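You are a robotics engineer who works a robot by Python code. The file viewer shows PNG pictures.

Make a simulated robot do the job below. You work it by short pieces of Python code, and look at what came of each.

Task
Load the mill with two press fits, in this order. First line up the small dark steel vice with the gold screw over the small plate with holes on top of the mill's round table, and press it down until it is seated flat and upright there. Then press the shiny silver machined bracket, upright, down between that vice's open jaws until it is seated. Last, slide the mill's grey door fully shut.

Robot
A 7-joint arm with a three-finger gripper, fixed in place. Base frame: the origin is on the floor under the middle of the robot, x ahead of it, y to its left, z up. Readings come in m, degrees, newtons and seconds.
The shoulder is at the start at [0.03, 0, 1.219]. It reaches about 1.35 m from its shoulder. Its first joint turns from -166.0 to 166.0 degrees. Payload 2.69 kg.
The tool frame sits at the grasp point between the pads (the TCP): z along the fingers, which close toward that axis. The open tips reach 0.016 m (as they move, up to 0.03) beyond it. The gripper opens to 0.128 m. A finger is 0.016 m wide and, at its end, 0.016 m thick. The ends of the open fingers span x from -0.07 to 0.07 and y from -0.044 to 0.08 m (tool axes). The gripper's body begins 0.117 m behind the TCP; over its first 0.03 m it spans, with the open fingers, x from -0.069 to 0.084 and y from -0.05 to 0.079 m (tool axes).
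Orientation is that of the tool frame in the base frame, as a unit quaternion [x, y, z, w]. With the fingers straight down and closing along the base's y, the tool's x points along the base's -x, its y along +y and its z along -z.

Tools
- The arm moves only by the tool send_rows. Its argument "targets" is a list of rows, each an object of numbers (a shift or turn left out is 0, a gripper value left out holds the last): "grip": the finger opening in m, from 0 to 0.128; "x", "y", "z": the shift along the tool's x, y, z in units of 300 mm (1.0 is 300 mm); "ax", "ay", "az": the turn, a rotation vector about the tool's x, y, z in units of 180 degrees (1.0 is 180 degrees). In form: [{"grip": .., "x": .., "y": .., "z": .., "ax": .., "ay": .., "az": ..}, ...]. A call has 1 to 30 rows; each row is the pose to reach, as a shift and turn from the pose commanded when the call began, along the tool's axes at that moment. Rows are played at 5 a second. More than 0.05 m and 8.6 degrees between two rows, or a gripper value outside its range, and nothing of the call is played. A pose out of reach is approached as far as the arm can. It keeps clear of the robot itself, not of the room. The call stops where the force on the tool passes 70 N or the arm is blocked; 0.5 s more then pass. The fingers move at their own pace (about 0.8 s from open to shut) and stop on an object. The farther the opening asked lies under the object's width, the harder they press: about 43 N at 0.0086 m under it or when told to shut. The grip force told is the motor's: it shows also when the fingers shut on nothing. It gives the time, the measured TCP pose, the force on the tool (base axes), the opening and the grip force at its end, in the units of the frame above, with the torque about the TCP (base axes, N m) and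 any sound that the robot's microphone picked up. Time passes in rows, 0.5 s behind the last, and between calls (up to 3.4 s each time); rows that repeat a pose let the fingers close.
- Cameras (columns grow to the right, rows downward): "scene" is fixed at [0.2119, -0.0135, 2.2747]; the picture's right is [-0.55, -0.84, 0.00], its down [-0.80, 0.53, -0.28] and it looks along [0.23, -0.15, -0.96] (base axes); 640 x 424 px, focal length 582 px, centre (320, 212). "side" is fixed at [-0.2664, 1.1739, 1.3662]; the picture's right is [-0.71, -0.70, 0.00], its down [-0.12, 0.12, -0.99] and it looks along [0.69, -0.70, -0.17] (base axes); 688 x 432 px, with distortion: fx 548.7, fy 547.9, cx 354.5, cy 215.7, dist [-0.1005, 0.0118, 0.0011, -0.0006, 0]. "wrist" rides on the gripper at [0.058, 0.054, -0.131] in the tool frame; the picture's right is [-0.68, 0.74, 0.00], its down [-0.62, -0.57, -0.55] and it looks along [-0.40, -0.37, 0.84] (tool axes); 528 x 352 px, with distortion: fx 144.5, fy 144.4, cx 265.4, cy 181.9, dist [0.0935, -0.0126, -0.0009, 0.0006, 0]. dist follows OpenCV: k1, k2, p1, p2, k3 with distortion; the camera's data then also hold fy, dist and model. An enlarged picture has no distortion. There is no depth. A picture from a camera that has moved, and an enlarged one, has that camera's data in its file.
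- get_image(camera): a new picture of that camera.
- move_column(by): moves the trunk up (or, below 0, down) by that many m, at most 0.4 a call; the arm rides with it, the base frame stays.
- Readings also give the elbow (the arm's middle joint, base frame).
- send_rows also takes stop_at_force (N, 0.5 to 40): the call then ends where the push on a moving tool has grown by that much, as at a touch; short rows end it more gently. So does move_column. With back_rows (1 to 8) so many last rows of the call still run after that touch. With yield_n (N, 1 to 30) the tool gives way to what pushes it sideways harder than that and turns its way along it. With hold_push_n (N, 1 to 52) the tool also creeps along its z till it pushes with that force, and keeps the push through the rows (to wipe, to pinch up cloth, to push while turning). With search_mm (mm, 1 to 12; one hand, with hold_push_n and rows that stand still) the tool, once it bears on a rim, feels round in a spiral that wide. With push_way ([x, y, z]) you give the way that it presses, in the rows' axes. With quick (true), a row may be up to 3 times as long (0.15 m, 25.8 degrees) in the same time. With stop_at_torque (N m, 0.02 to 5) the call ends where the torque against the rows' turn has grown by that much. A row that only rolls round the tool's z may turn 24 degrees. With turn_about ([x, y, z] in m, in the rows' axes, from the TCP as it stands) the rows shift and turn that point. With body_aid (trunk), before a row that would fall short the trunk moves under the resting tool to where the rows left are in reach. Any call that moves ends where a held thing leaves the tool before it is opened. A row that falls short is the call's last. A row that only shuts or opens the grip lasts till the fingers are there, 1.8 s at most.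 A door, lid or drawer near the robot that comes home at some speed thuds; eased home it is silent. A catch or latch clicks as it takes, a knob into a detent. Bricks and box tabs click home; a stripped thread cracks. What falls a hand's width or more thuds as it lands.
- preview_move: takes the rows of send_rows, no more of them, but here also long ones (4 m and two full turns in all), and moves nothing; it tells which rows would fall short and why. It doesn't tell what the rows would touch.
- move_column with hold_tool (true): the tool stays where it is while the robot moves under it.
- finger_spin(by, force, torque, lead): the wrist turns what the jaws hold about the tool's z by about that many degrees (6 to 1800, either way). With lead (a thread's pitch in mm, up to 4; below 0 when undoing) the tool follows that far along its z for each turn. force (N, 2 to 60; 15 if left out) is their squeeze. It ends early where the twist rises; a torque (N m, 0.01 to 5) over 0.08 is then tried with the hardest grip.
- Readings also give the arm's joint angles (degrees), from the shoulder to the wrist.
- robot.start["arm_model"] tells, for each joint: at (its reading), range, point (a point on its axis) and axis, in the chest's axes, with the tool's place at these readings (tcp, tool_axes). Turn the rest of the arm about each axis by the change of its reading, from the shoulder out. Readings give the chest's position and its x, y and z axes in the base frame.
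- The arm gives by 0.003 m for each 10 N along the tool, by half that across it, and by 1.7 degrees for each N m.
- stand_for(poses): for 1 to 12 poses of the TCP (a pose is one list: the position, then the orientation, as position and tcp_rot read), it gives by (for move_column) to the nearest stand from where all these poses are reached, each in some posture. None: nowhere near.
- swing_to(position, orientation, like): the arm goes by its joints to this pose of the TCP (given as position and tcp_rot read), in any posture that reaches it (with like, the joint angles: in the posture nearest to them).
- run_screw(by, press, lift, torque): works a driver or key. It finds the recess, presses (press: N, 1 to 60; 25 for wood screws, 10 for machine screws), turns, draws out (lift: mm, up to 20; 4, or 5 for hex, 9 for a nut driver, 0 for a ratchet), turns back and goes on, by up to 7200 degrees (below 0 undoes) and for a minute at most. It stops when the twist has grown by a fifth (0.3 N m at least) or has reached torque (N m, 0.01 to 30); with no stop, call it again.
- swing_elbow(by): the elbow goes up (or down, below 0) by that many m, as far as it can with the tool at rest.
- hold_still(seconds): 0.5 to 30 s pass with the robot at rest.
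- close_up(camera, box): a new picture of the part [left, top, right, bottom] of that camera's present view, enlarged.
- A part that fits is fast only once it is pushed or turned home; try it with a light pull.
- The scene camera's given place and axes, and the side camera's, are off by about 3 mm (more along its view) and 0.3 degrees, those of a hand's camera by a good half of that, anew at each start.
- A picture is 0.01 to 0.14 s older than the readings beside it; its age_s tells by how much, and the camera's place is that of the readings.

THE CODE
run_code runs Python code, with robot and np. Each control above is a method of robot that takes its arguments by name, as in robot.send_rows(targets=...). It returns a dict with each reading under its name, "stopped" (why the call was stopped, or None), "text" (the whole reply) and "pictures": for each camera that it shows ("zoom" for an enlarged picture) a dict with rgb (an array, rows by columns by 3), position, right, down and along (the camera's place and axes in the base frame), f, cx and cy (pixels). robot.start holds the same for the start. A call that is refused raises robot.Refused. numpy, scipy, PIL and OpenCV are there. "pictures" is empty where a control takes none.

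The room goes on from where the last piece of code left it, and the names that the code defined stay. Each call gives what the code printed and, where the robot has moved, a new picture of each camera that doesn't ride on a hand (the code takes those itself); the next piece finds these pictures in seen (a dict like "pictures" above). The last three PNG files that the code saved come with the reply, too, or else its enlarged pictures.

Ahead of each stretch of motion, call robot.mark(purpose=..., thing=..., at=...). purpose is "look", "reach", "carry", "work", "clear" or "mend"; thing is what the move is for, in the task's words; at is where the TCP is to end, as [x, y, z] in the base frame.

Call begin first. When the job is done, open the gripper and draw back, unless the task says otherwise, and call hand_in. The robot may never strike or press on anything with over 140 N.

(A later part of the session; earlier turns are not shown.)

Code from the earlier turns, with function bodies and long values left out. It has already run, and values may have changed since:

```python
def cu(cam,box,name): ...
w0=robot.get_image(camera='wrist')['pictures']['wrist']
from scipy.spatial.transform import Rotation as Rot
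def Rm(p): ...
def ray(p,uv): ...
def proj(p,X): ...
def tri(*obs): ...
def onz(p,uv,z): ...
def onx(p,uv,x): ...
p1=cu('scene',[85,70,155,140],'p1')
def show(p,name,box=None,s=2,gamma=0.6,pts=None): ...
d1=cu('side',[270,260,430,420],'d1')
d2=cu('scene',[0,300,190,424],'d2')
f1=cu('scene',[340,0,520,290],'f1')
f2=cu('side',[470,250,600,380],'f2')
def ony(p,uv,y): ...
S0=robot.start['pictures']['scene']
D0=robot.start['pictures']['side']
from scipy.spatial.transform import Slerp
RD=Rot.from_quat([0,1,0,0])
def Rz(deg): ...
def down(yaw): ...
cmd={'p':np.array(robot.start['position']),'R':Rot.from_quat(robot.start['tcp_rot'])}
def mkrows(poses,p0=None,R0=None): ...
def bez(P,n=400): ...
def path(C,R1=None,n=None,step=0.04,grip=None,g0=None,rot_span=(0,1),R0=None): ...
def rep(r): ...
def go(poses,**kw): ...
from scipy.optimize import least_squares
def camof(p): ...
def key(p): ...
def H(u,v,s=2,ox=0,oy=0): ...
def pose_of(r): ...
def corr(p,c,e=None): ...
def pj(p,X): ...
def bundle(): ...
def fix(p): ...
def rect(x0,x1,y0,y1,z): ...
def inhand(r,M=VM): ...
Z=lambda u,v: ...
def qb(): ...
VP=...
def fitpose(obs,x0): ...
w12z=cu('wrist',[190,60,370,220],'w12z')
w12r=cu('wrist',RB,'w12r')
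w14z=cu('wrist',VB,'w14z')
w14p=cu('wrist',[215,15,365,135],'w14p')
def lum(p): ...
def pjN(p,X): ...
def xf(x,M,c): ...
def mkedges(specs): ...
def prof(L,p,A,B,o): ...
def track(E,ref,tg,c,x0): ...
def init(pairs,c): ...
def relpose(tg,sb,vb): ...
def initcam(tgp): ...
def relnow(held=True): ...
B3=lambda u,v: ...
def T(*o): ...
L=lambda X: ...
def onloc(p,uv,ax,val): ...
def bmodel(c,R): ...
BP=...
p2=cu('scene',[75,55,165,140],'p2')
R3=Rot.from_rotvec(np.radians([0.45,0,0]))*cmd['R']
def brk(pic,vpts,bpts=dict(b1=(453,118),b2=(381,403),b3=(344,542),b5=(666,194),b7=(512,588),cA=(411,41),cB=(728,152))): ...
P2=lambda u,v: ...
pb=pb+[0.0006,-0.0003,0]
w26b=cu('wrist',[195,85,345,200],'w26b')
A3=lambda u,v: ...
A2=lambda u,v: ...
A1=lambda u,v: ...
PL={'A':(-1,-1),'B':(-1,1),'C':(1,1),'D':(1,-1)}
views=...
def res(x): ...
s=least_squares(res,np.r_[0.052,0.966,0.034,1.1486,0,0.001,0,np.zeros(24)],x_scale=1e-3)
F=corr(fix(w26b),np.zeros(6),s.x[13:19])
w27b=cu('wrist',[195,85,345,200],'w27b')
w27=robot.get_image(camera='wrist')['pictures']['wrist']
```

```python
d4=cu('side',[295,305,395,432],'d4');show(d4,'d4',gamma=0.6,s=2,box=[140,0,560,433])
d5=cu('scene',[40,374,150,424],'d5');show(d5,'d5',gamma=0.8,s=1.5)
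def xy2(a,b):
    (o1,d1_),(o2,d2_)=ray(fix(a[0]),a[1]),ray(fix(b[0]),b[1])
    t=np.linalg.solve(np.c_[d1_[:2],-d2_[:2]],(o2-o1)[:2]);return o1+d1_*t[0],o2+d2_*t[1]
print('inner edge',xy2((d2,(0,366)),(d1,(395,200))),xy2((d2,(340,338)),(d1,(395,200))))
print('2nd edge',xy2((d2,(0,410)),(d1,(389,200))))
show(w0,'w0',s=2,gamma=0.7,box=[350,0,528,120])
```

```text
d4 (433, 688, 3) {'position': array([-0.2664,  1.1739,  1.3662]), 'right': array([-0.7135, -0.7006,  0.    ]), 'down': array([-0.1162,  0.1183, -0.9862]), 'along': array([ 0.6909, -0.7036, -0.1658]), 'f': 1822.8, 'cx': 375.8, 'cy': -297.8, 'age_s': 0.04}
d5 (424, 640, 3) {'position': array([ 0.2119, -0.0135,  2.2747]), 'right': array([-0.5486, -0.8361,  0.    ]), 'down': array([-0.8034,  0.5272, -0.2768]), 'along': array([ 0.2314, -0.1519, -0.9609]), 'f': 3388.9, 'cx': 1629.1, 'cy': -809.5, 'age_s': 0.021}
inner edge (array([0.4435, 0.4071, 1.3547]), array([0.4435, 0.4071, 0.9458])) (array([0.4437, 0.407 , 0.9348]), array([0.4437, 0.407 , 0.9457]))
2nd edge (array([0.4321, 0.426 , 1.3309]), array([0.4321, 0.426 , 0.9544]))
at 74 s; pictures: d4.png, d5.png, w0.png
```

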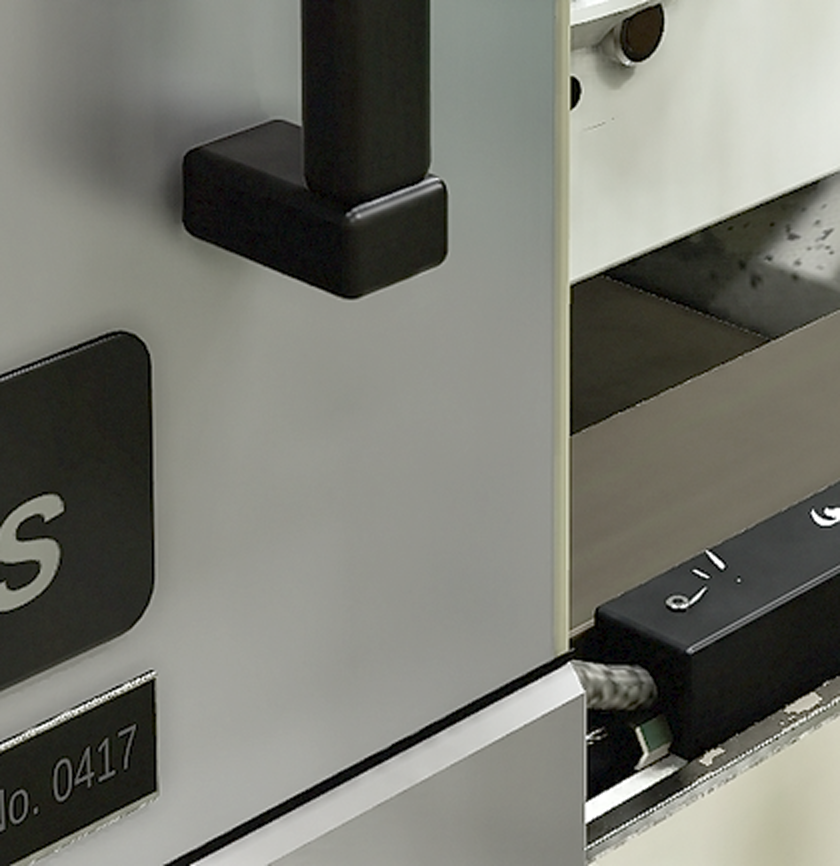

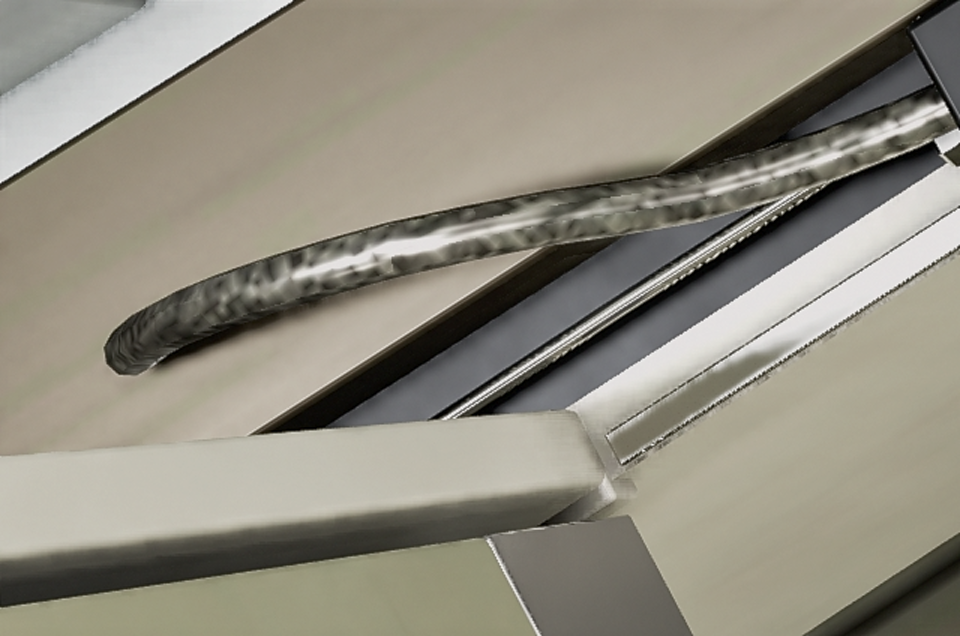

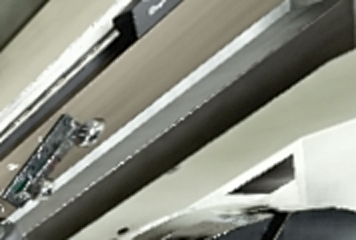

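```python
D4=lambda u,v:H(u,v,2,140)
(o1,a1),(o2,a2)=ray(fix(d5),H(487,538,1.5)),ray(fix(d4),D4(571,659))
t=np.linalg.solve(np.c_[a1[1:],-a2[1:]],(o2-o1)[1:]);X1,X2=o1+a1*t[0],o2+a2*t[1];print(X1,X2)
xf_=X2[0]
A=onx(fix(d4),D4(184,152),xf_);Bq=onx(fix(d4),D4(280,117),xf_);Cq=onx(fix(d4),D4(184,230),xf_);print(A,Bq,Cq)
Dq=ony(fix(d4),D4(351,213),A[1]);print('standoff outer corner',Dq,onx(fix(d4),D4(446,178),Dq[0]))
for u in (302,431): 
    print(ony(fix(d4),D4(u,100),A[1]-0.003),ony(fix(d4),D4(u,100),Bq[1]+0.003))
print('top of view',ony(fix(D0),(337,0),A[1]-0.015))
print('door bottom',ony(fix(d5),H(628,516,1.5),X1[1]))
print('panel bracket',T((f1,(277,341)),(f2,(364,275))),T((f1,(334,419)),(f2,(470,315))))
for uv in [(388,231),(432,288),(442,262),(400,226)]: print(onz(fix(S0),uv,0.70))
f3=cu('scene',[370,60,640,320],'f3');show(f3,'f3',gamma=0.5,s=2,box=[80,0,600,424])
f4=cu('side',[510,0,688,380],'f4');show(f4,'f4',gamma=0.5,s=2,box=[200,0,500,433])
```

```text
[0.4385 0.4621 0.8378] [0.3917 0.4621 0.8378]
[0.3917 0.6046 1.0301] [0.3917 0.572  1.0305] [0.3917 0.6051 1.0097]
standoff outer corner [0.3311 0.6046 1.0311] [0.3311 0.5724 1.0307]
[0.3511 0.6016 1.0534] [0.38   0.575  1.0389]
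[0.3068 0.6016 1.0648] [0.3336 0.575  1.0508]
top of view [0.3392 0.5896 1.5498]
door bottom [0.439  0.4621 0.7267]
panel bracket (array([ 0.4356, -0.3926,  0.7151]), [5.6, 5.6]) (array([ 0.2897, -0.3797,  0.7193]), [40.8, 40.8])
[ 0.4436 -0.3934  0.7   ]
[ 0.2477 -0.4016  0.7   ]
[ 0.2904 -0.467   0.7   ]
[ 0.437  -0.4297  0.7   ]
f3 (424, 640, 3) {'position': array([ 0.2119, -0.0135,  2.2747]), 'right': array([-0.5486, -0.8361,  0.    ]), 'down': array([-0.8034,  0.5272, -0.2768]), 'along': array([ 0.2314, -0.1519, -0.9609]), 'f': 949.9, 'cx': 118.2, 'cy': 247.9, 'age_s': 0.021}
f4 (433, 688, 3) {'position': array([-0.2664,  1.1739,  1.3662]), 'right': array([-0.7135, -0.7006,  0.    ]), 'down': array([-0.1162,  0.1183, -0.9862]), 'along': array([ 0.6909, -0.7036, -0.1658]), 'f': 591.3, 'cx': 277.7, 'cy': 247.1, 'age_s': 0.04}
at 74 s; pictures: f3.png, f4.png
```

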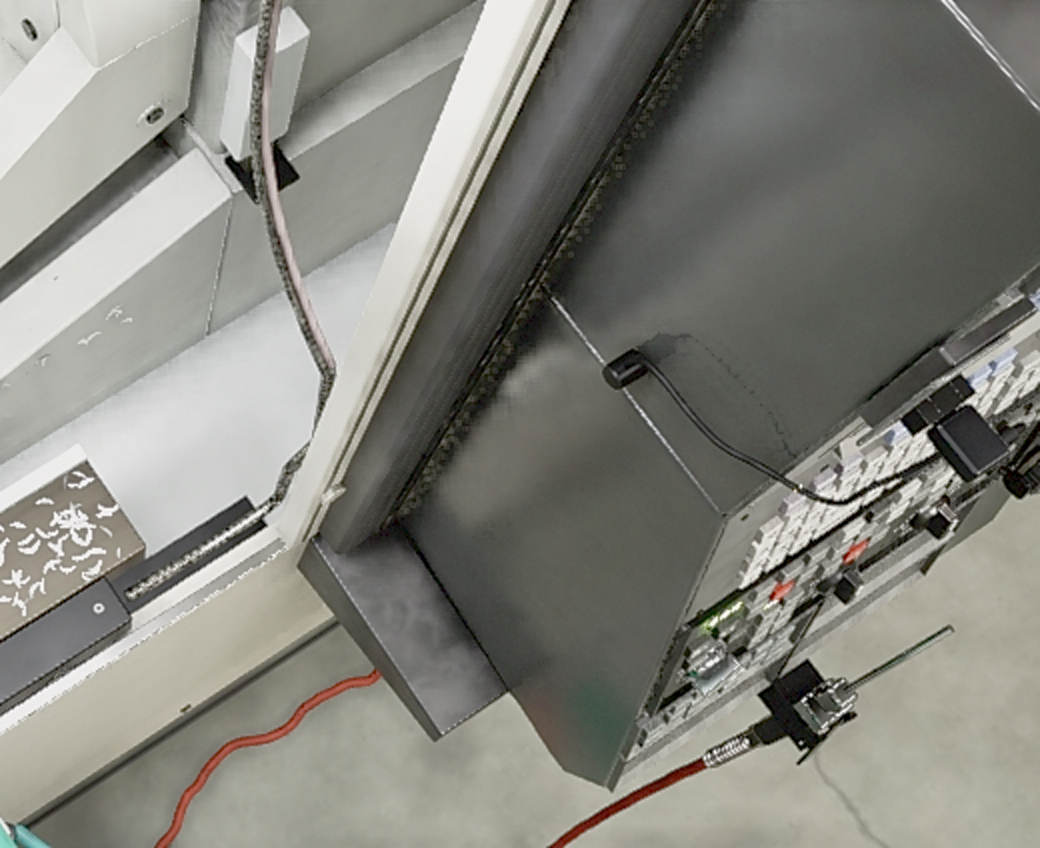

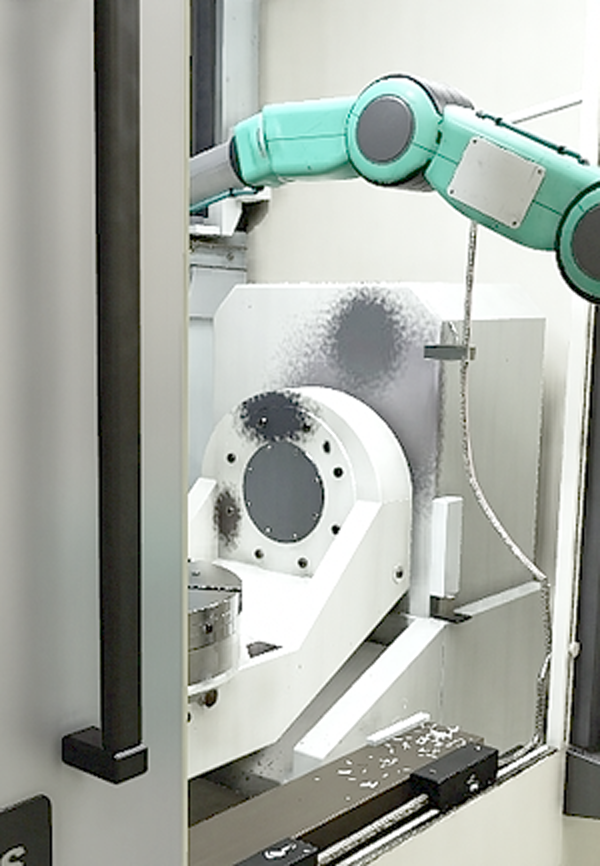

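```python
m1=cu('side',[560,230,688,432],'m1');show(m1,'m1',gamma=0.7,s=2,box=[150,0,560,433],pts=[[[0,0,z]] for z in (1.0,1.05,1.1,1.219)]+[np.array([[0.2*np.cos(a),0.2*np.sin(a),1.04] for a in np.linspace(0,6.28,40)])])
def door_pose(az,th,z,y=0.588,s=0.02,Rr=0.026,hx=0.343):
    # az: heading of the fingers in plan (0 = +x); th: lean from straight down
    R=Rz(az)*Rot.from_euler('y',-th,degrees=True)*down(90)
    return np.array([hx,y,z])-R.apply([0,-0.5*Rr,0.03-s]),R
for az,th,z in [(0,30,1.15),(0,30,1.3),(-45,30,1.15),(-45,30,1.25),(-30,30,1.2)]:
    p,R=door_pose(az,th,z)
    W=[(pb+[0,0,0.03],R3),(pb+[0,0.13,0.03],R3),([0.55,0.2,1.22],down(20)),([0.28,0.33,1.22],R),(p+[-0.07,0,0.02],R),(p,R)]+[(p-[0,d,0],R) for d in np.arange(0.05,0.88,0.05)]
    print(az,th,z,p,R.apply([0,0,1]),robot.preview_move(targets=mkrows(W))['text'])
```

```text
m1 (433, 688, 3) {'position': array([-0.2664,  1.1739,  1.3662]), 'right': array([-0.7135, -0.7006,  0.    ]), 'down': array([-0.1162,  0.1183, -0.9862]), 'along': array([ 0.6909, -0.7036, -0.1658]), 'f': 1108.8, 'cx': -81.2, 'cy': -29.3, 'age_s': 0.04}
0 30 1.15 [0.3267 0.588  1.1522] [ 0.5    0.    -0.866] would fall short: row 22, 23 (row 22: the arm would meet the robot's body; short by 0.026 m and 0.0 degrees; another posture of the arm reaches the last pose; with body_aid the robot looks for a place from which the rows are in reach)
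0 30 1.3 [0.3267 0.588  1.3022] [ 0.5    0.    -0.866] would fall short: row 22, 23 (row 22: the arm would meet the robot's body; short by 0.026 m and 0.0 degrees; the last pose is in reach with the trunk moved by 0.15 m; with body_aid the robot looks for a place from which the rows are in reach)
-45 30 1.15 [0.3315 0.5995 1.1522] [ 0.3536 -0.3536 -0.866 ] every row is in reach
-45 30 1.25 [0.3315 0.5995 1.2522] [ 0.3536 -0.3536 -0.866 ] every row is in reach
-30 30 1.2 [0.3289 0.5961 1.2022] [ 0.433 -0.25  -0.866] every row is in reach
at 74 s; pictures: scene, side, m1.png
```

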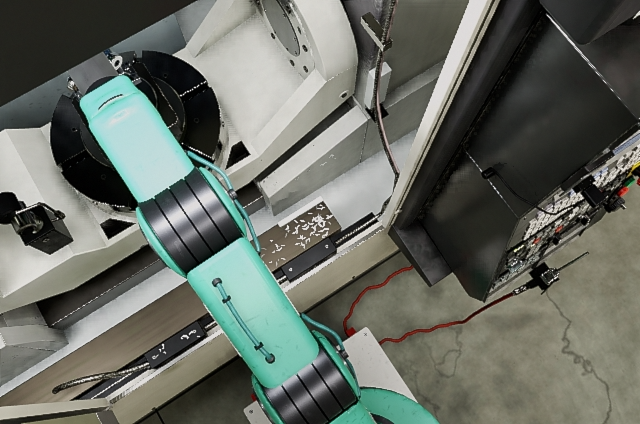

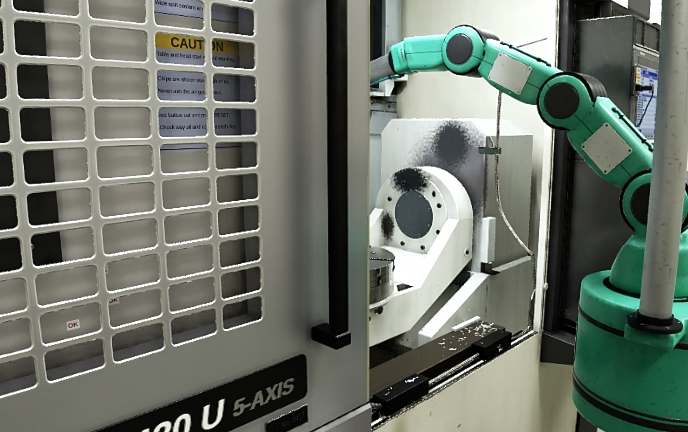

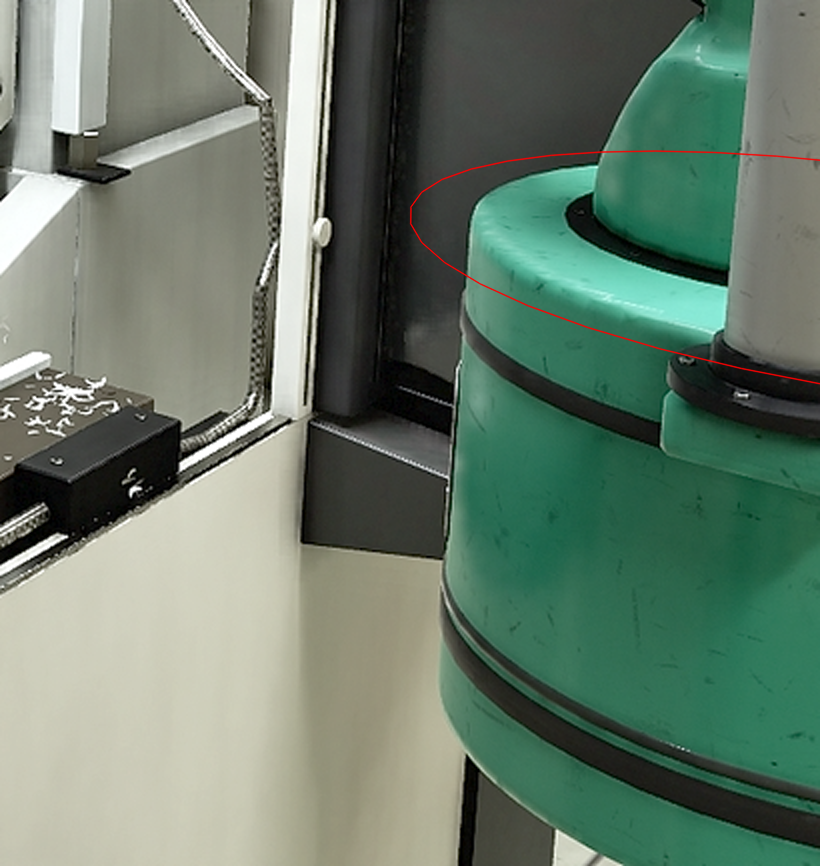

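```python
robot.mark(purpose='clear',thing='shiny silver machined bracket',at=[0.965,0.17,1.205])
P=[(pb+[-0.05*z-0.0006,0,-z],R3,0.055) for z in (0.022,0.010,0.002,0.0015)]
q=P[-1][0];P+=[(q,R3,0.092)]
P+=[(q+np.array(d),R3,0.092) for d in ([0,0,0.008],[0,0.004,0.020],[0,0.022,0.026],[0,0.055,0.027],[0,0.092,0.027],[-0.002,0.122,0.027],[-0.010,0.136,0.027])]
r=go(P)
w28=robot.get_image(camera='wrist')['pictures']['wrist'];show(w28,'w28',gamma=0.7)
w28z=cu('wrist',[190,165,300,275],'w28z');show(w28z,'w28z',gamma=0.5)
p3=cu('scene',[65,40,165,135],'p3');show(fix(p3),'p3',gamma=0.5,s=2,box=[80,0,580,424])
```

```text
clock: 77.0
position: [0.9654, 0.1734, 1.2017]
tcp_rot: [0.258, 0.966, 0.0, -0.001]
wrist_force: [-0.5, -0.6, 0.4]
torque: [-0.02, -0.02, -0.04]
finger_gap: 0.0916
gripper_force: 0.1
joint angles: [-10.5, 45.1, 8.6, 47.8, 0.0, 78.5, 40.4]
elbow: [0.4687, 0.0814, 1.539]
joints allow a turn about the tool's z of: [130.0, -210.0]
trunk travel left (down, up): [-0.166, 0.184]
chest position: [-0.0003, 0.0004, 1.2191]
chest axes: [[1.0, -0.0001, 0.0], [0.0001, 1.0, 0.0], [0.0, 0.0, 1.0]]
cmd [0.9658 0.1715 1.205 ] tilt/yaw [  0.       0.1159 -29.9071]
w28z (354, 528, 3) {'position': array([0.9412, 0.2488, 1.3337]), 'right': array([ 0.9538,  0.3004, -0.0005]), 'down': array([ 0.2514, -0.7971,  0.549 ]), 'along': array([ 0.1645, -0.5238, -0.8359]), 'f': 478.7, 'cx': 329.0, 'cy': 55.7, 'age_s': 0.028}
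p3 (424, 640, 3) {'position': array([ 0.2119, -0.0135,  2.2747]), 'right': array([-0.5486, -0.8361,  0.    ]), 'down': array([-0.8034,  0.5272, -0.2768]), 'along': array([ 0.2314, -0.1519, -0.9609]), 'f': 2599.6, 'cx': 1234.9, 'cy': 767.7, 'age_s': 0.029}
at 77 s; pictures: scene, side, w28.png, w28z.png, p3.png
```

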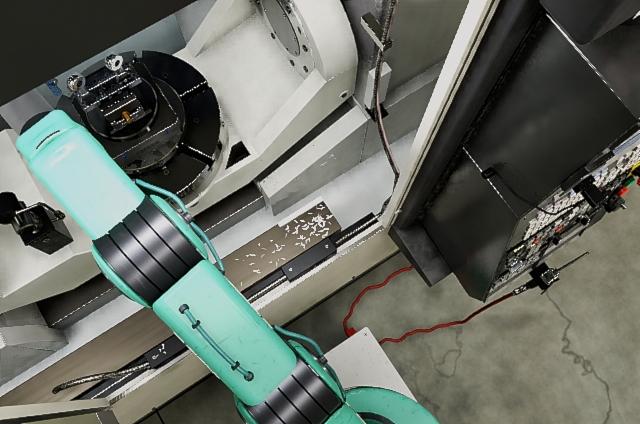

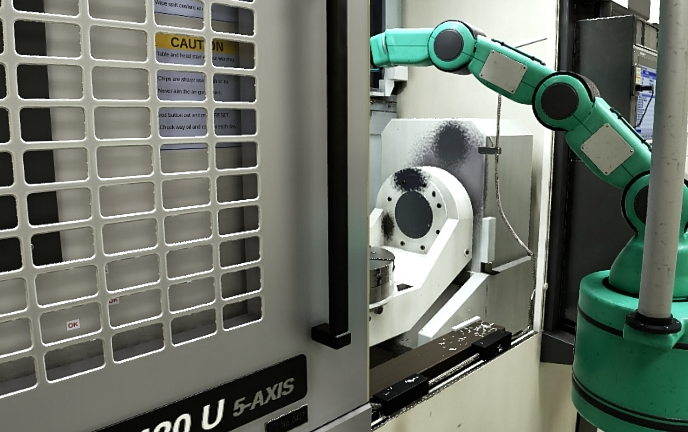

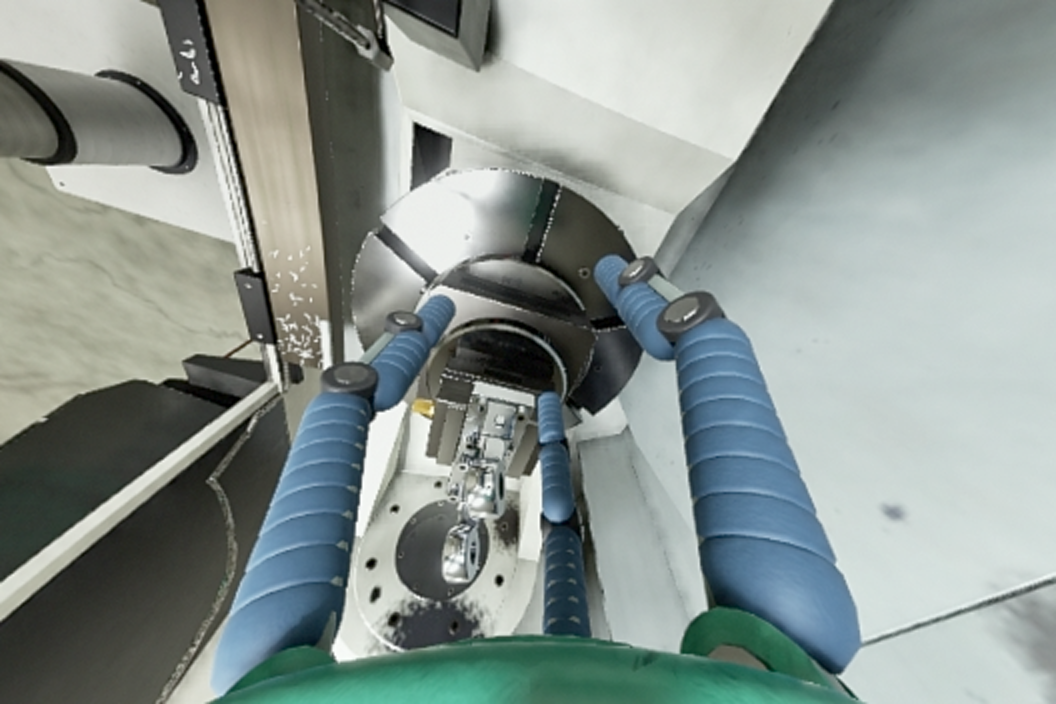

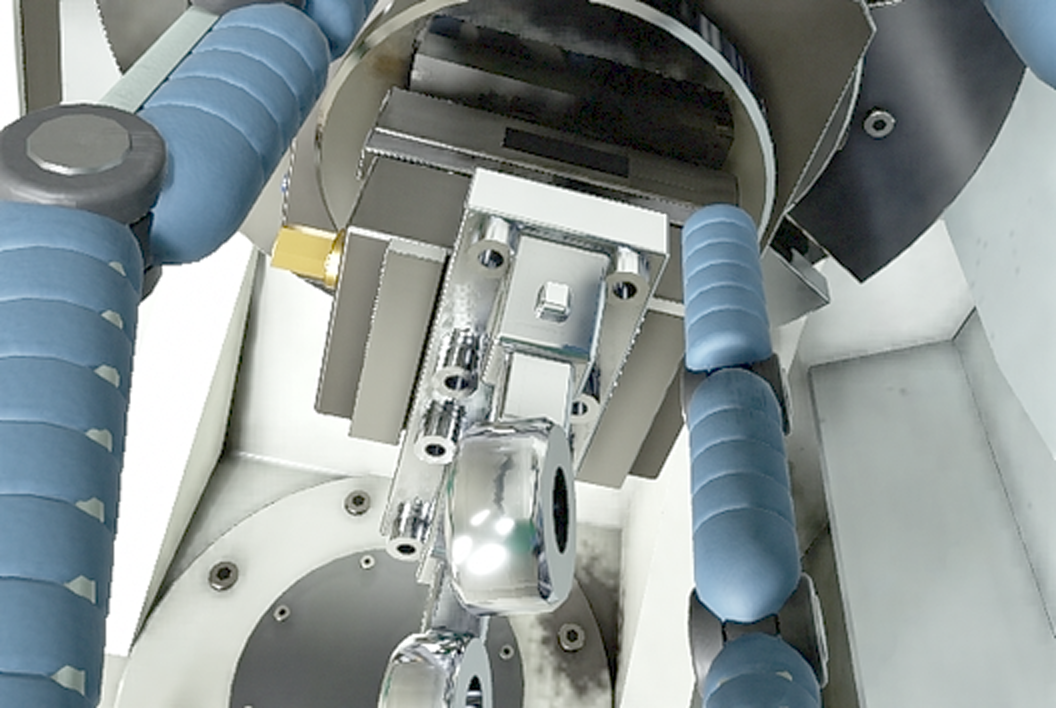

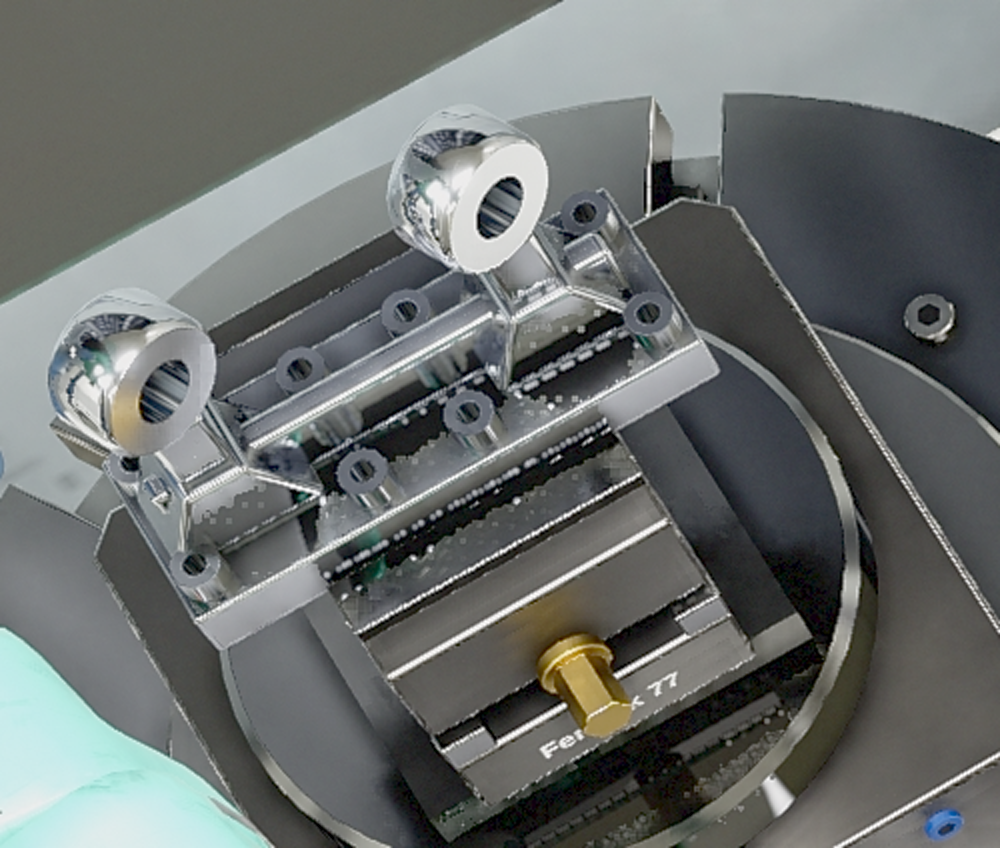

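```python
xb=fitpose([(p3,BP[k],P2(*uv)) for k,uv in dict(b1=(196,567),b2=(363,471),b3=(468,412),b4=(649,312),b7=(405,311),b8=(585,212)).items()]+[(w28z,BP[k],H(*uv)) for k,uv in dict(b1=(491,259),b2=(456,384),b3=(435,450),b4=(403,549),b5=(625,290)).items()],[0.966,0.034,1.144,0,0,0])
xv2=fitpose([(p3,VP['nsoL'],P2(357,633)),(p3,VP['nsoR'],P2(641,473)),(p3,VP['rail'],P2(442,751)),(p3,VP['railR'],P2(720,596))]+[(w28z,VP[k],H(*uv)) for k,uv in dict(nsoL=(386,250),nsoR=(348,436),fsoR=(619,488),rail=(362,150)).items()],[0.966,0.034,1.149,0,0,0])
print('bracket underside from the jaw tops, mm',(xb[:3]-xv2[:3])*1000)
def tpath(C,R1,vmax=0.047,ramp=3,grip=None,g0=None,rot_span=(0,1),R0=None):
    R0=cmd['R'] if R0 is None else R0
    s=np.r_[0,np.cumsum(np.linalg.norm(np.diff(C,axis=0),axis=1))];L=s[-1];n=int(np.ceil(L/vmax))+ramp
    v=np.array([min(1,(i+1)/(ramp+1),(n-i)/(ramp+1)) for i in range(n)]);u=np.cumsum(v)/v.sum()
    sl=Slerp([0,1],Rot.concatenate([R0,R1]));out=[]
    for i in range(n):
        t=np.clip(((i+1)/n-rot_span[0])/(rot_span[1]-rot_span[0]),0,1);w=min(1,3*t*t-2*t**3)
        out.append((np.array([np.interp(u[i]*L,s,C[:,k]) for k in range(3)]),sl(w),None if grip is None else g0+(grip-g0)*w))
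    return out
for az,th,z in [(-15,30,1.2),(-20,30,1.2),(-25,30,1.2),(-30,30,1.2)]:
    p,R=door_pose(az,th,z);pre=p+Rz(az).apply([-0.065,0,0.015]);p0=cmd['p']
    P=tpath(bez([p0,[0.55,0.16,1.215],[0.20,0.10,1.22],[0.235,0.45,1.22],pre]),R,grip=0.07,g0=0.092,rot_span=(0.1,1))
    W=P[2::3]+[P[-1],(p,R)]+[(p-[0,d,0],R) for d in np.arange(0.05,0.96,0.05)]
    print(az,len(P),len(W),robot.preview_move(targets=mkrows(W))['text'])
print(np.array([q[0] for q in P]))
```

```text
fit [0.9649 0.0341 1.1462] [-0.4456  0.02   -0.2313] rms 0.71
fit [0.9658 0.034  1.1508] [-0.0361  0.1429  0.0248] rms 0.64
bracket underside from the jaw tops, mm [-0.8703  0.0548 -4.5459]
-15 25 29 would fall short: row 27, 28, 29 (row 27: the arm would meet the robot's body; short by 0.041 m and 0.0 degrees; another posture of the arm reaches the last pose; with body_aid the robot looks for a place from which the rows are in reach)
-20 26 29 would fall short: row 27, 28, 29 (row 27: the arm would meet the robot's body; short by 0.017 m and 0.0 degrees; another posture of the arm reaches the last pose; with body_aid the robot looks for a place from which the rows are in reach)
-25 26 29 would fall short: row 28, 29 (row 28: the arm would meet the robot's body; short by 0.045 m and 0.0 degrees; another posture of the arm reaches the last pose; with body_aid the robot looks for a place from which the rows are in reach)
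-30 26 29 would fall short: row 28, 29 (row 28: the arm would meet the robot's body; short by 0.026 m and 0.0 degrees; another posture of the arm reaches the last pose; with body_aid the robot looks for a place from which the rows are in reach)
[[0.9544 0.1712 1.2053]
 [0.9316 0.1704 1.2058]
 [0.8974 0.1692 1.2066]
 [0.8518 0.1675 1.2077]
 [0.8062 0.1658 1.2087]
 [0.7606 0.1644 1.2097]
 [0.7149 0.1635 1.2106]
 [0.6693 0.1635 1.2116]
 [0.6237 0.1647 1.2125]
 [0.5781 0.1674 1.2134]
 [0.5327 0.1724 1.2143]
 [0.4878 0.1802 1.2151]
 [0.4436 0.1918 1.216 ]
 [0.4011 0.2082 1.2167]
 [0.3614 0.2307 1.2174]
 [0.3264 0.2599 1.218 ]
 [0.298  0.2955 1.2184]
 [0.2772 0.336  1.2187]
 [0.2637 0.3796 1.2188]
 [0.2564 0.4246 1.2188]
 [0.2542 0.4702 1.2186]
 [0.2559 0.5158 1.2184]
 [0.2608 0.5612 1.218 ]
 [0.2661 0.595  1.2176]
 [0.2703 0.6175 1.2173]
 [0.2726 0.6286 1.2172]]
at 77 s; pictures: scene, side
```

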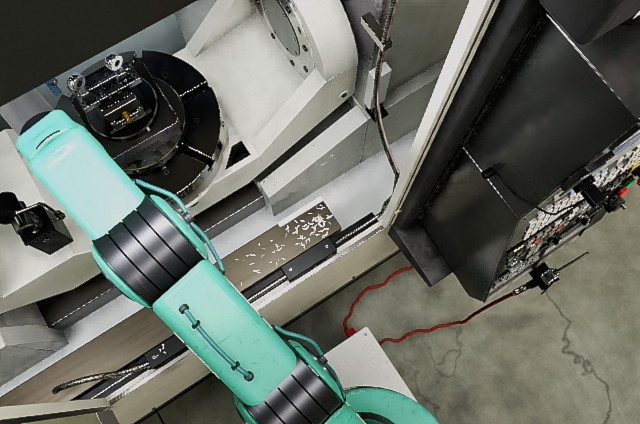

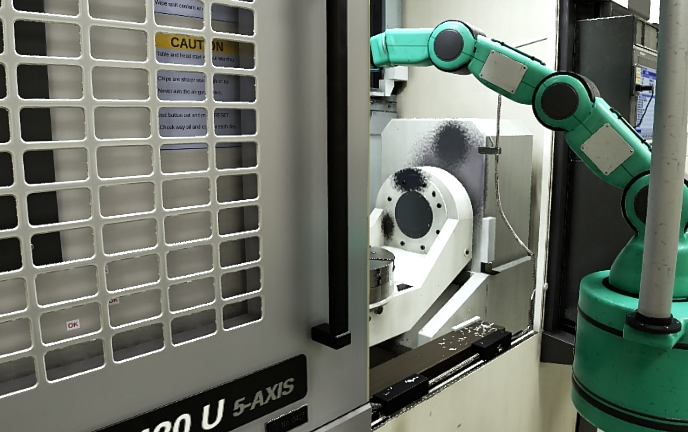

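```python
for az,th,z in [(-30,30,1.1),(-20,30,1.1),(-35,30,1.12),(-40,30,1.12),(-45,30,1.12),(-40,30,1.2),(-45,30,1.2),(-55,30,1.2)]:
    p,R=door_pose(az,th,z);pre=p+Rz(az).apply([-0.065,0,0.015]);p0=cmd['p']
    P=tpath(bez([p0,[0.55,0.16,1.215],[0.20,0.10,1.22],[0.225,0.45,z+0.03],pre]),R,grip=0.07,g0=0.092,rot_span=(0.1,1))
    W=P[2::3]+[P[-1],(p,R)]+[(p-[0,d,0],R) for d in np.arange(0.05,0.96,0.05)]
    print(az,z,len(P),len(W),robot.preview_move(targets=mkrows(W))['text'][:120])
```

```text
-30 1.1 26 29 would fall short: row 27 (row 27: the arm would meet the robot's body; short by 0.004 m and 0.0 degrees; another posture
-20 1.1 26 29 would fall short: row 27, 28, 29 (row 27: the arm would meet the robot's body; short by 0.018 m and 0.0 degrees; another
-35 1.12 26 29 would fall short: row 28 (row 28: the arm would meet the robot's body; short by 0.032 m and 0.0 degrees; another posture
-40 1.12 26 29 would fall short: row 29 (row 29: the arm would meet the robot's body; short by 0.039 m and 0.0 degrees; another posture
-45 1.12 26 29 would fall short: row 29 (row 29: the arm would meet the robot's body; short by 0.018 m and 0.0 degrees; another posture
-40 1.2 26 29 would fall short: row 29 (row 29: the arm would meet the robot's body; short by 0.04 m and 0.0 degrees; another posture 
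-45 1.2 26 29 would fall short: row 29 (row 29: the arm would meet the robot's body; short by 0.045 m and 0.0 degrees; another posture
-55 1.2 26 29 every row is in reach
at 77 s; pictures: scene, side
```

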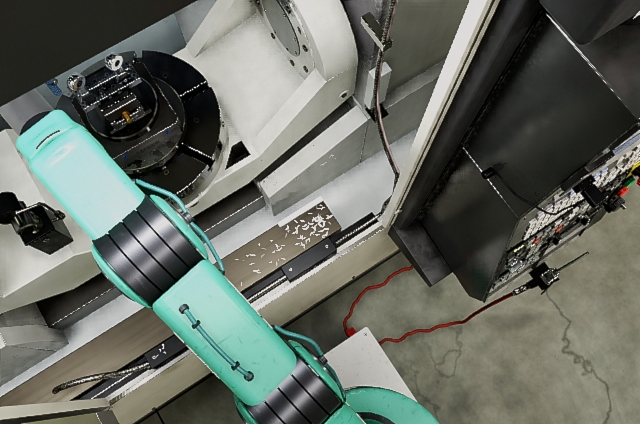

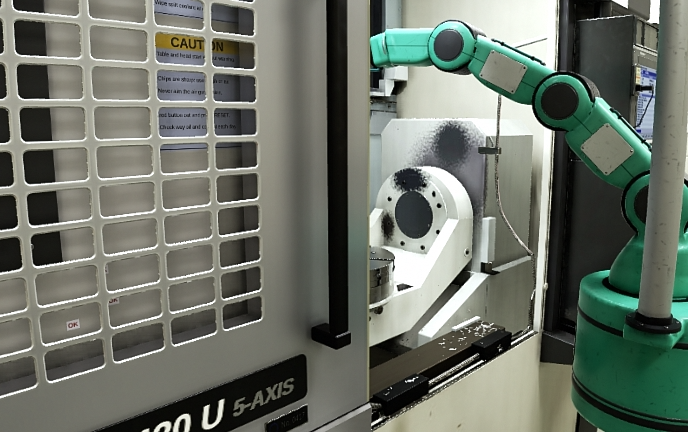

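```python
az=-45;hp,RH=door_pose(az,31,1.16);pre=hp+Rz(az).apply([-0.07,0,0.012]);p0=cmd['p'].copy()
P=tpath(bez([p0,[0.55,0.16,1.215],[0.22,0.08,1.21],[0.215,0.50,1.18],pre]),RH,grip=0.06,g0=0.092,rot_span=(0.1,1))
def clearance(q):
    p,R,g=q;Rr=g/2+0.008;pts=[]
    for a in np.radians([90,210,330]):
        e=np.array([np.cos(a),np.sin(a),0]);pts+=[(e*Rr+[0,0,0.024],0.009),(e*(Rr+0.007)+[0,0,-0.01],0.012),(e*(Rr+0.008)+[0,0,-0.052],0.012)]
    pts+=[(np.array([0,0,-0.13]),0.058),(np.array([0.062,0.057,-0.14]),0.025),(np.array([-0.06,0.045,-0.14]),0.025),(np.array([0,0,-0.28]),0.07)]
    def bd(X,lo,hi): return np.linalg.norm(np.maximum(0,np.maximum(np.array(lo)-X[:2],X[:2]-np.array(hi))))
    W=[(p+R.apply(x),r_) for x,r_ in pts]
    return round(min(bd(X,[0.385,0.46],[0.48,1.5])-r_ for X,r_ in W),3),round(min(bd(X,[0.333,0.574],[0.353,0.603])-r_ for X,r_ in W),3)
print([clearance(q) for q in P[-14:]])
pv=robot.preview_move(targets=mkrows(P))['text'];print(len(P),pv)
if pv.startswith('every') and min(min(clearance(q)) for q in P)>0.018:
    robot.mark(purpose='reach',thing="mill's grey door",at=hp.tolist())
    r=go(P)
    w29=robot.get_image(camera='wrist')['pictures']['wrist']
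    bar=[np.array([[x,y,z] for z in np.linspace(1.03,1.35,9)]+[[x,y,z] for z in np.linspace(1.35,1.03,9)]) for x,y in((0.333,0.574),(0.353,0.603))]
    show(fix(w29),'w29',gamma=0.7,pts=bar)
    w29z=cu('wrist',[215,130,325,230],'w29z');show(fix(w29z),'w29z',gamma=0.6)
```

```text
[(np.float64(0.133), np.float64(0.253)), (np.float64(0.107), np.float64(0.22)), (np.float64(0.088), np.float64(0.187)), (np.float64(0.07), np.float64(0.155)), (np.float64(0.06), np.float64(0.127)), (np.float64(0.077), np.float64(0.096)), (np.float64(0.084), np.float64(0.07)), (np.float64(0.075), np.float64(0.063)), (np.float64(0.078), np.float64(0.064)), (np.float64(0.076), np.float64(0.033)), (np.float64(0.07), np.float64(0.018)), (np.float64(0.062), np.float64(0.016)), (np.float64(0.055), np.float64(0.031)), (np.float64(0.05), np.float64(0.041))]
26 every row is in reach
at 77 s; pictures: scene, side
```

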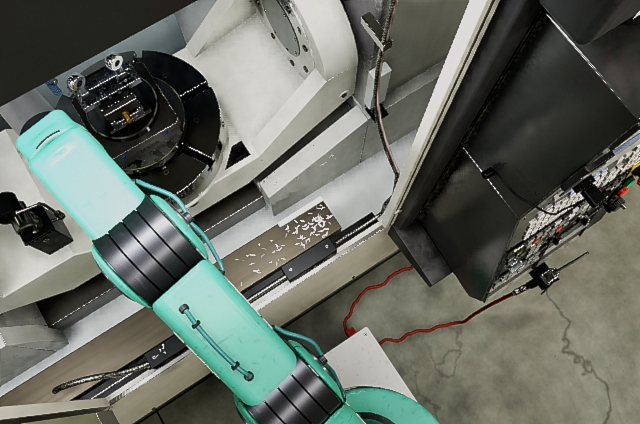

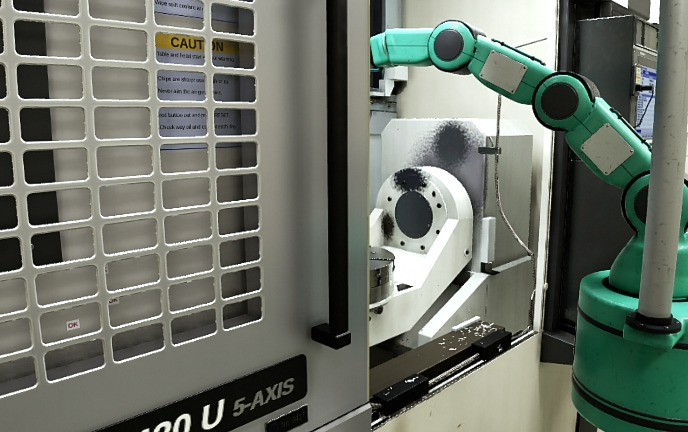

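```python
pre=hp+Rz(az).apply([-0.07,0,0.012])+[-0.015,-0.005,0]
P=tpath(bez([p0,[0.55,0.16,1.215],[0.24,0.08,1.21],[0.215,0.53,1.18],pre]),RH,grip=0.06,g0=0.092,rot_span=(0.1,1))
pv=robot.preview_move(targets=mkrows(P))['text'];mc=min(min(clearance(q)) for q in P);print(len(P),pv,mc)
if pv.startswith('every') and mc>0.025:
    robot.mark(purpose='reach',thing="mill's grey door",at=hp.tolist())
    r=go(P)
    w29=robot.get_image(camera='wrist')['pictures']['wrist']
    bar=[np.array([[x,y,z] for z in np.linspace(1.03,1.3,9)]+[[x,y,z] for z in np.linspace(1.3,1.03,9)]) for x,y in((0.333,0.574),(0.353,0.603))]
    show(fix(w29),'w29',gamma=0.7,pts=bar)
    w29z=cu('wrist',[215,130,355,230],'w29z');show(fix(w29z),'w29z',gamma=0.6)
```

```text
26 every row is in reach 0.025
at 77 s; pictures: scene, side
```

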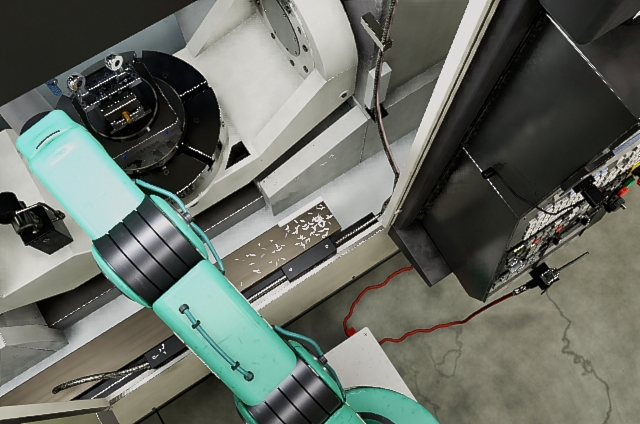

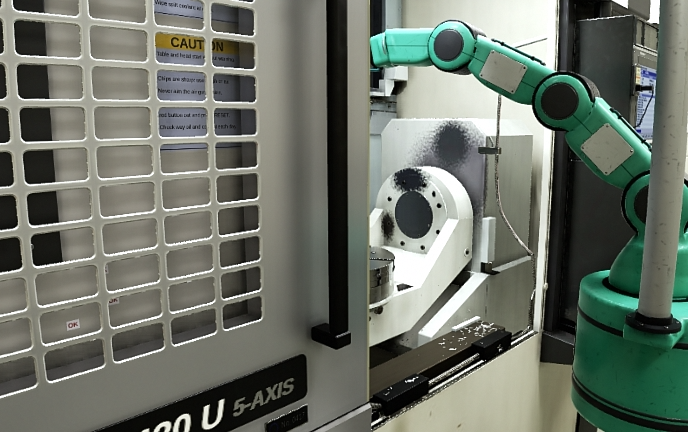

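```python
robot.mark(purpose='reach',thing="mill's grey door",at=hp.tolist())
r=go(P)
w29=robot.get_image(camera='wrist')['pictures']['wrist']
bar=[np.array([[x,y,z] for z in np.linspace(1.03,1.3,9)]+[[x,y,z] for z in np.linspace(1.3,1.03,9)]) for x,y in((0.333,0.574),(0.353,0.603))]
show(fix(w29),'w29',gamma=0.7,pts=bar)
w29z=cu('wrist',[215,130,355,230],'w29z');show(fix(w29z),'w29z',gamma=0.6)
```

```text
clock: 81.9
position: [0.2786, 0.3732, 1.1885]
tcp_rot: [-0.215, 0.954, -0.192, 0.08]
wrist_force: [-0.4, 3.5, -1.3]
torque: [-0.38, -0.11, -0.06]
finger_gap: 0.0657
gripper_force: 0.1
joint angles: [-68.4, -10.3, 28.3, 112.0, -22.0, 65.2, 54.9]
elbow: [0.0612, 0.0728, 1.7379]
joints allow a turn about the tool's z of: [120.0, -220.0]
trunk travel left (down, up): [-0.166, 0.184]
chest position: [-0.0009, 0.004, 1.2185]
chest axes: [[1.0, -0.0001, 0.0004], [0.0001, 1.0, -0.0041], [-0.0004, 0.0041, 1.0]]
stops so far: 1
stopped in row 20: the arm was blocked (arm near the robot's body); the commanded pose is now the measured one
cmd [0.2786 0.3732 1.1885] tilt/yaw [-22.3482  -9.3118  25.0254]
w29z (354, 528, 3) {'position': array([0.1754, 0.4364, 1.2802]), 'right': array([ 0.3275,  0.9111, -0.2502]), 'down': array([ 0.6363, -0.0169,  0.7713]), 'along': array([ 0.6985, -0.4118, -0.5852]), 'f': 518.1, 'cx': 197.7, 'cy': 183.4, 'age_s': 0.03}
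at 82 s; pictures: scene, side, w29.png, w29z.png
```

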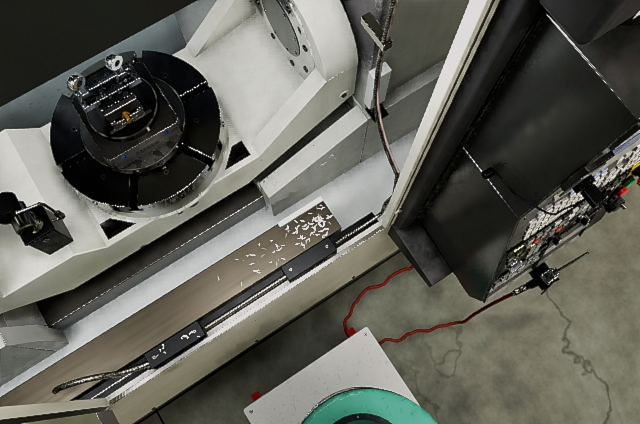

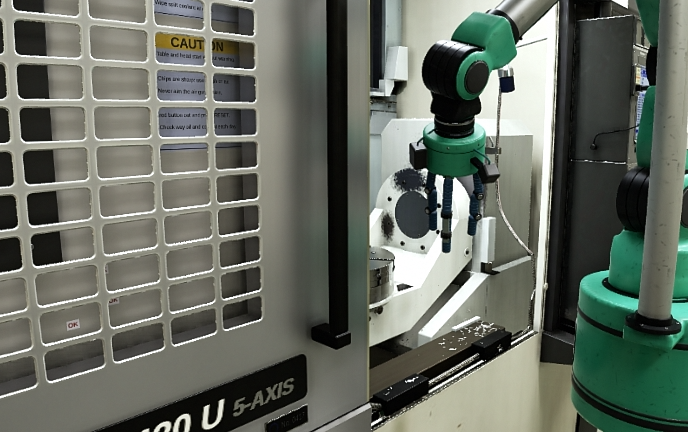

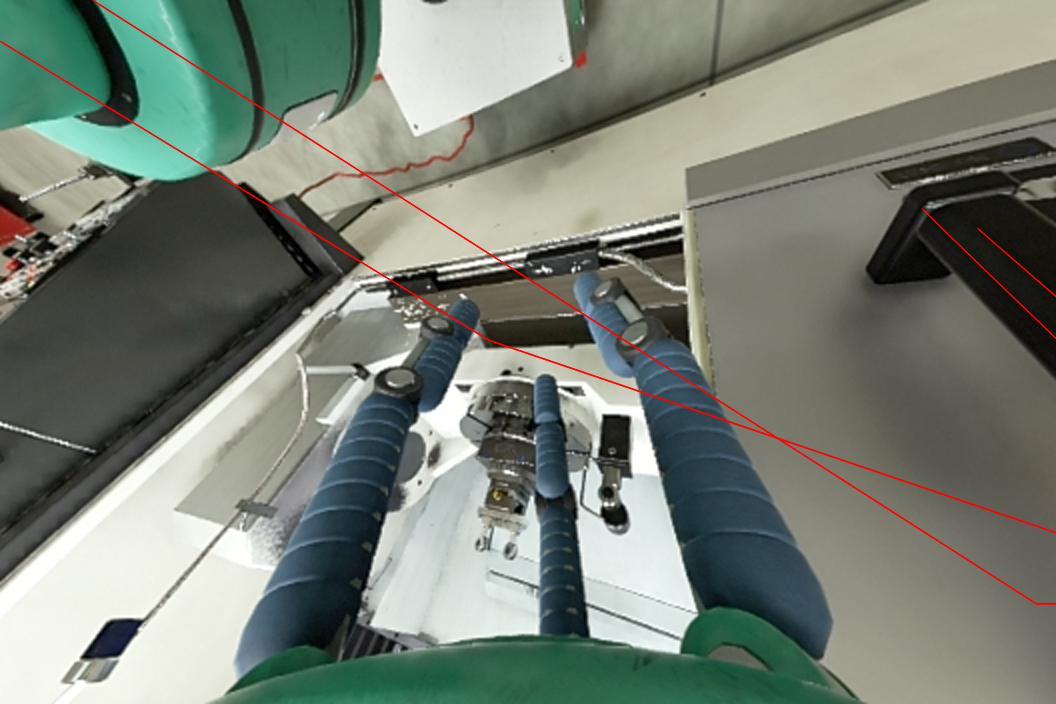

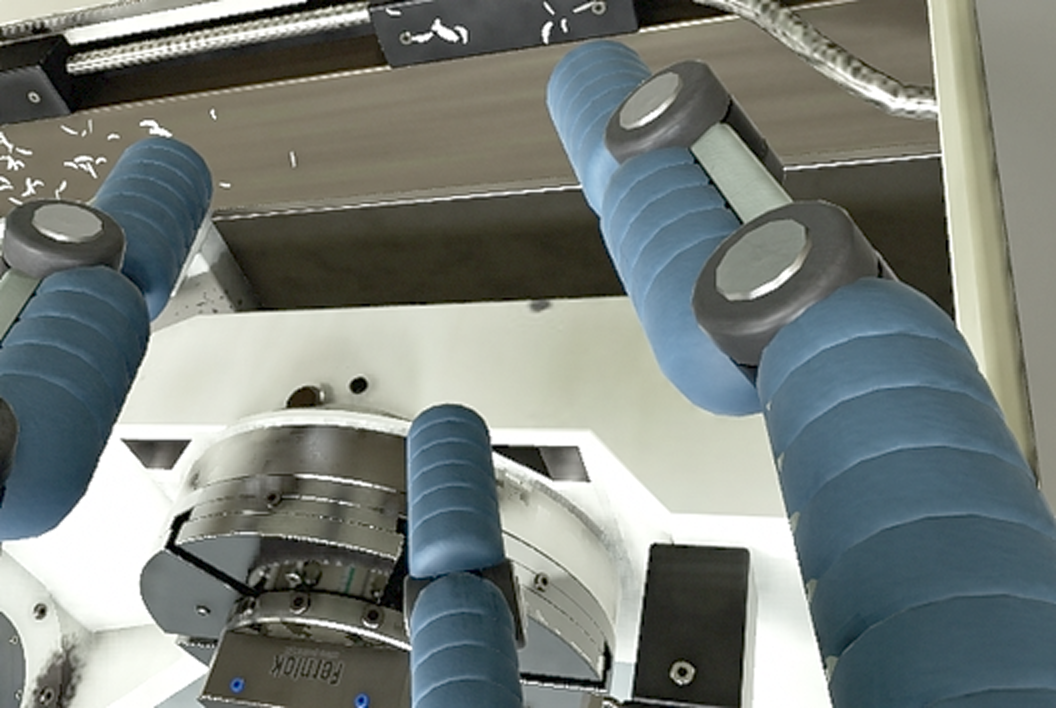

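```python
for i in range(15,26): print(i+1,P[i][0],(P[i][1]*RD.inv()).as_rotvec(degrees=True).round(1),(P[i][0]+P[i][1].apply([0,0,-0.28])).round(3))
r=robot.hold_still(seconds=0.5);print(r['text'])
m2=cu('side',[470,0,688,340],'m2');show(m2,'m2',gamma=0.7,s=2,box=[150,0,560,433])
w30=robot.get_image(camera='wrist')['pictures']['wrist']
m3=cu('wrist',[0,0,200,130],'m3');show(m3,'m3',gamma=0.7,s=2)
m4=cu('scene',[240,324,470,424],'m4')
```

```text
16 [0.3337 0.2781 1.1992] [-18.1  -7.5  14.7] [0.287 0.359 1.463]
17 [0.3064 0.3146 1.1963] [-19.9  -8.3  19.3] [0.252 0.401 1.457]
18 [0.2847 0.3547 1.1932] [-21.6  -9.   23.7] [0.222 0.446 1.45 ]
19 [0.2685 0.3973 1.19  ] [-23.3  -9.6  27.9] [0.198 0.492 1.444]
20 [0.2574 0.4415 1.1869] [-24.7 -10.3  31.7] [0.18  0.539 1.438]
21 [0.2508 0.4866 1.1838] [-26.1 -10.8  35.1] [0.166 0.586 1.432]
22 [0.2487 0.5322 1.1807] [-27.2 -11.3  38.1] [0.158 0.633 1.426]
23 [0.2512 0.5777 1.1778] [-28.1 -11.6  40.5] [0.156 0.679 1.421]
24 [0.2566 0.6114 1.1757] [-28.8 -11.9  42.3] [0.158 0.713 1.417]
25 [0.2628 0.6334 1.1745] [-29.2 -12.1  43.5] [0.162 0.735 1.415]
26 [0.267  0.644  1.1739] [-29.4 -12.2  43.9] [0.165 0.746 1.414]
clock: 82.4
position: [0.2789, 0.3698, 1.191]
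tcp_rot: [-0.214, 0.955, -0.191, 0.08]
wrist_force: [-0.4, -0.4, 0.3]
mean force: [-0.01, -0.23, 0.45]
torque: [-0.02, -0.04, -0.01]
finger_gap: 0.0657
gripper_force: 0.0
joint angles: [-68.4, -10.3, 28.2, 112.0, -22.0, 65.3, 55.0]
elbow: [0.0587, 0.072, 1.7386]
trunk travel left (down, up): [-0.166, 0.184]
chest position: [-0.0007, -0.0001, 1.2181]
chest axes: [[1.0, -0.0001, 0.0002], [0.0001, 1.0, -0.0001], [-0.0002, 0.0001, 1.0]]
stops so far: 1
m2 (433, 688, 3) {'position': array([-0.2664,  1.1739,  1.3662]), 'right': array([-0.7135, -0.7006,  0.    ]), 'down': array([-0.1162,  0.1183, -0.9862]), 'along': array([ 0.6909, -0.7036, -0.1658]), 'f': 661.4, 'cx': 229.2, 'cy': 276.5, 'age_s': 0.028}
m3 (354, 528, 3) {'position': array([0.1753, 0.4325, 1.2828]), 'right': array([ 0.3263,  0.9125, -0.2468]), 'down': array([ 0.6363, -0.0189,  0.7713]), 'along': array([ 0.6991, -0.4086, -0.5868]), 'f': 429.6, 'cx': 692.7, 'cy': 486.5, 'age_s': 0.041}
m4 (424, 640, 3) {'position': array([ 0.2119, -0.0135,  2.2747]), 'right': array([-0.5486, -0.8361,  0.    ]), 'down': array([-0.8034,  0.5272, -0.2768]), 'along': array([ 0.2314, -0.1519, -0.9609]), 'f': 1620.8, 'cx': 222.6, 'cy': -165.9, 'age_s': 0.042}
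at 82 s; pictures: scene, side, m2.png, m3.png, m4.png
```

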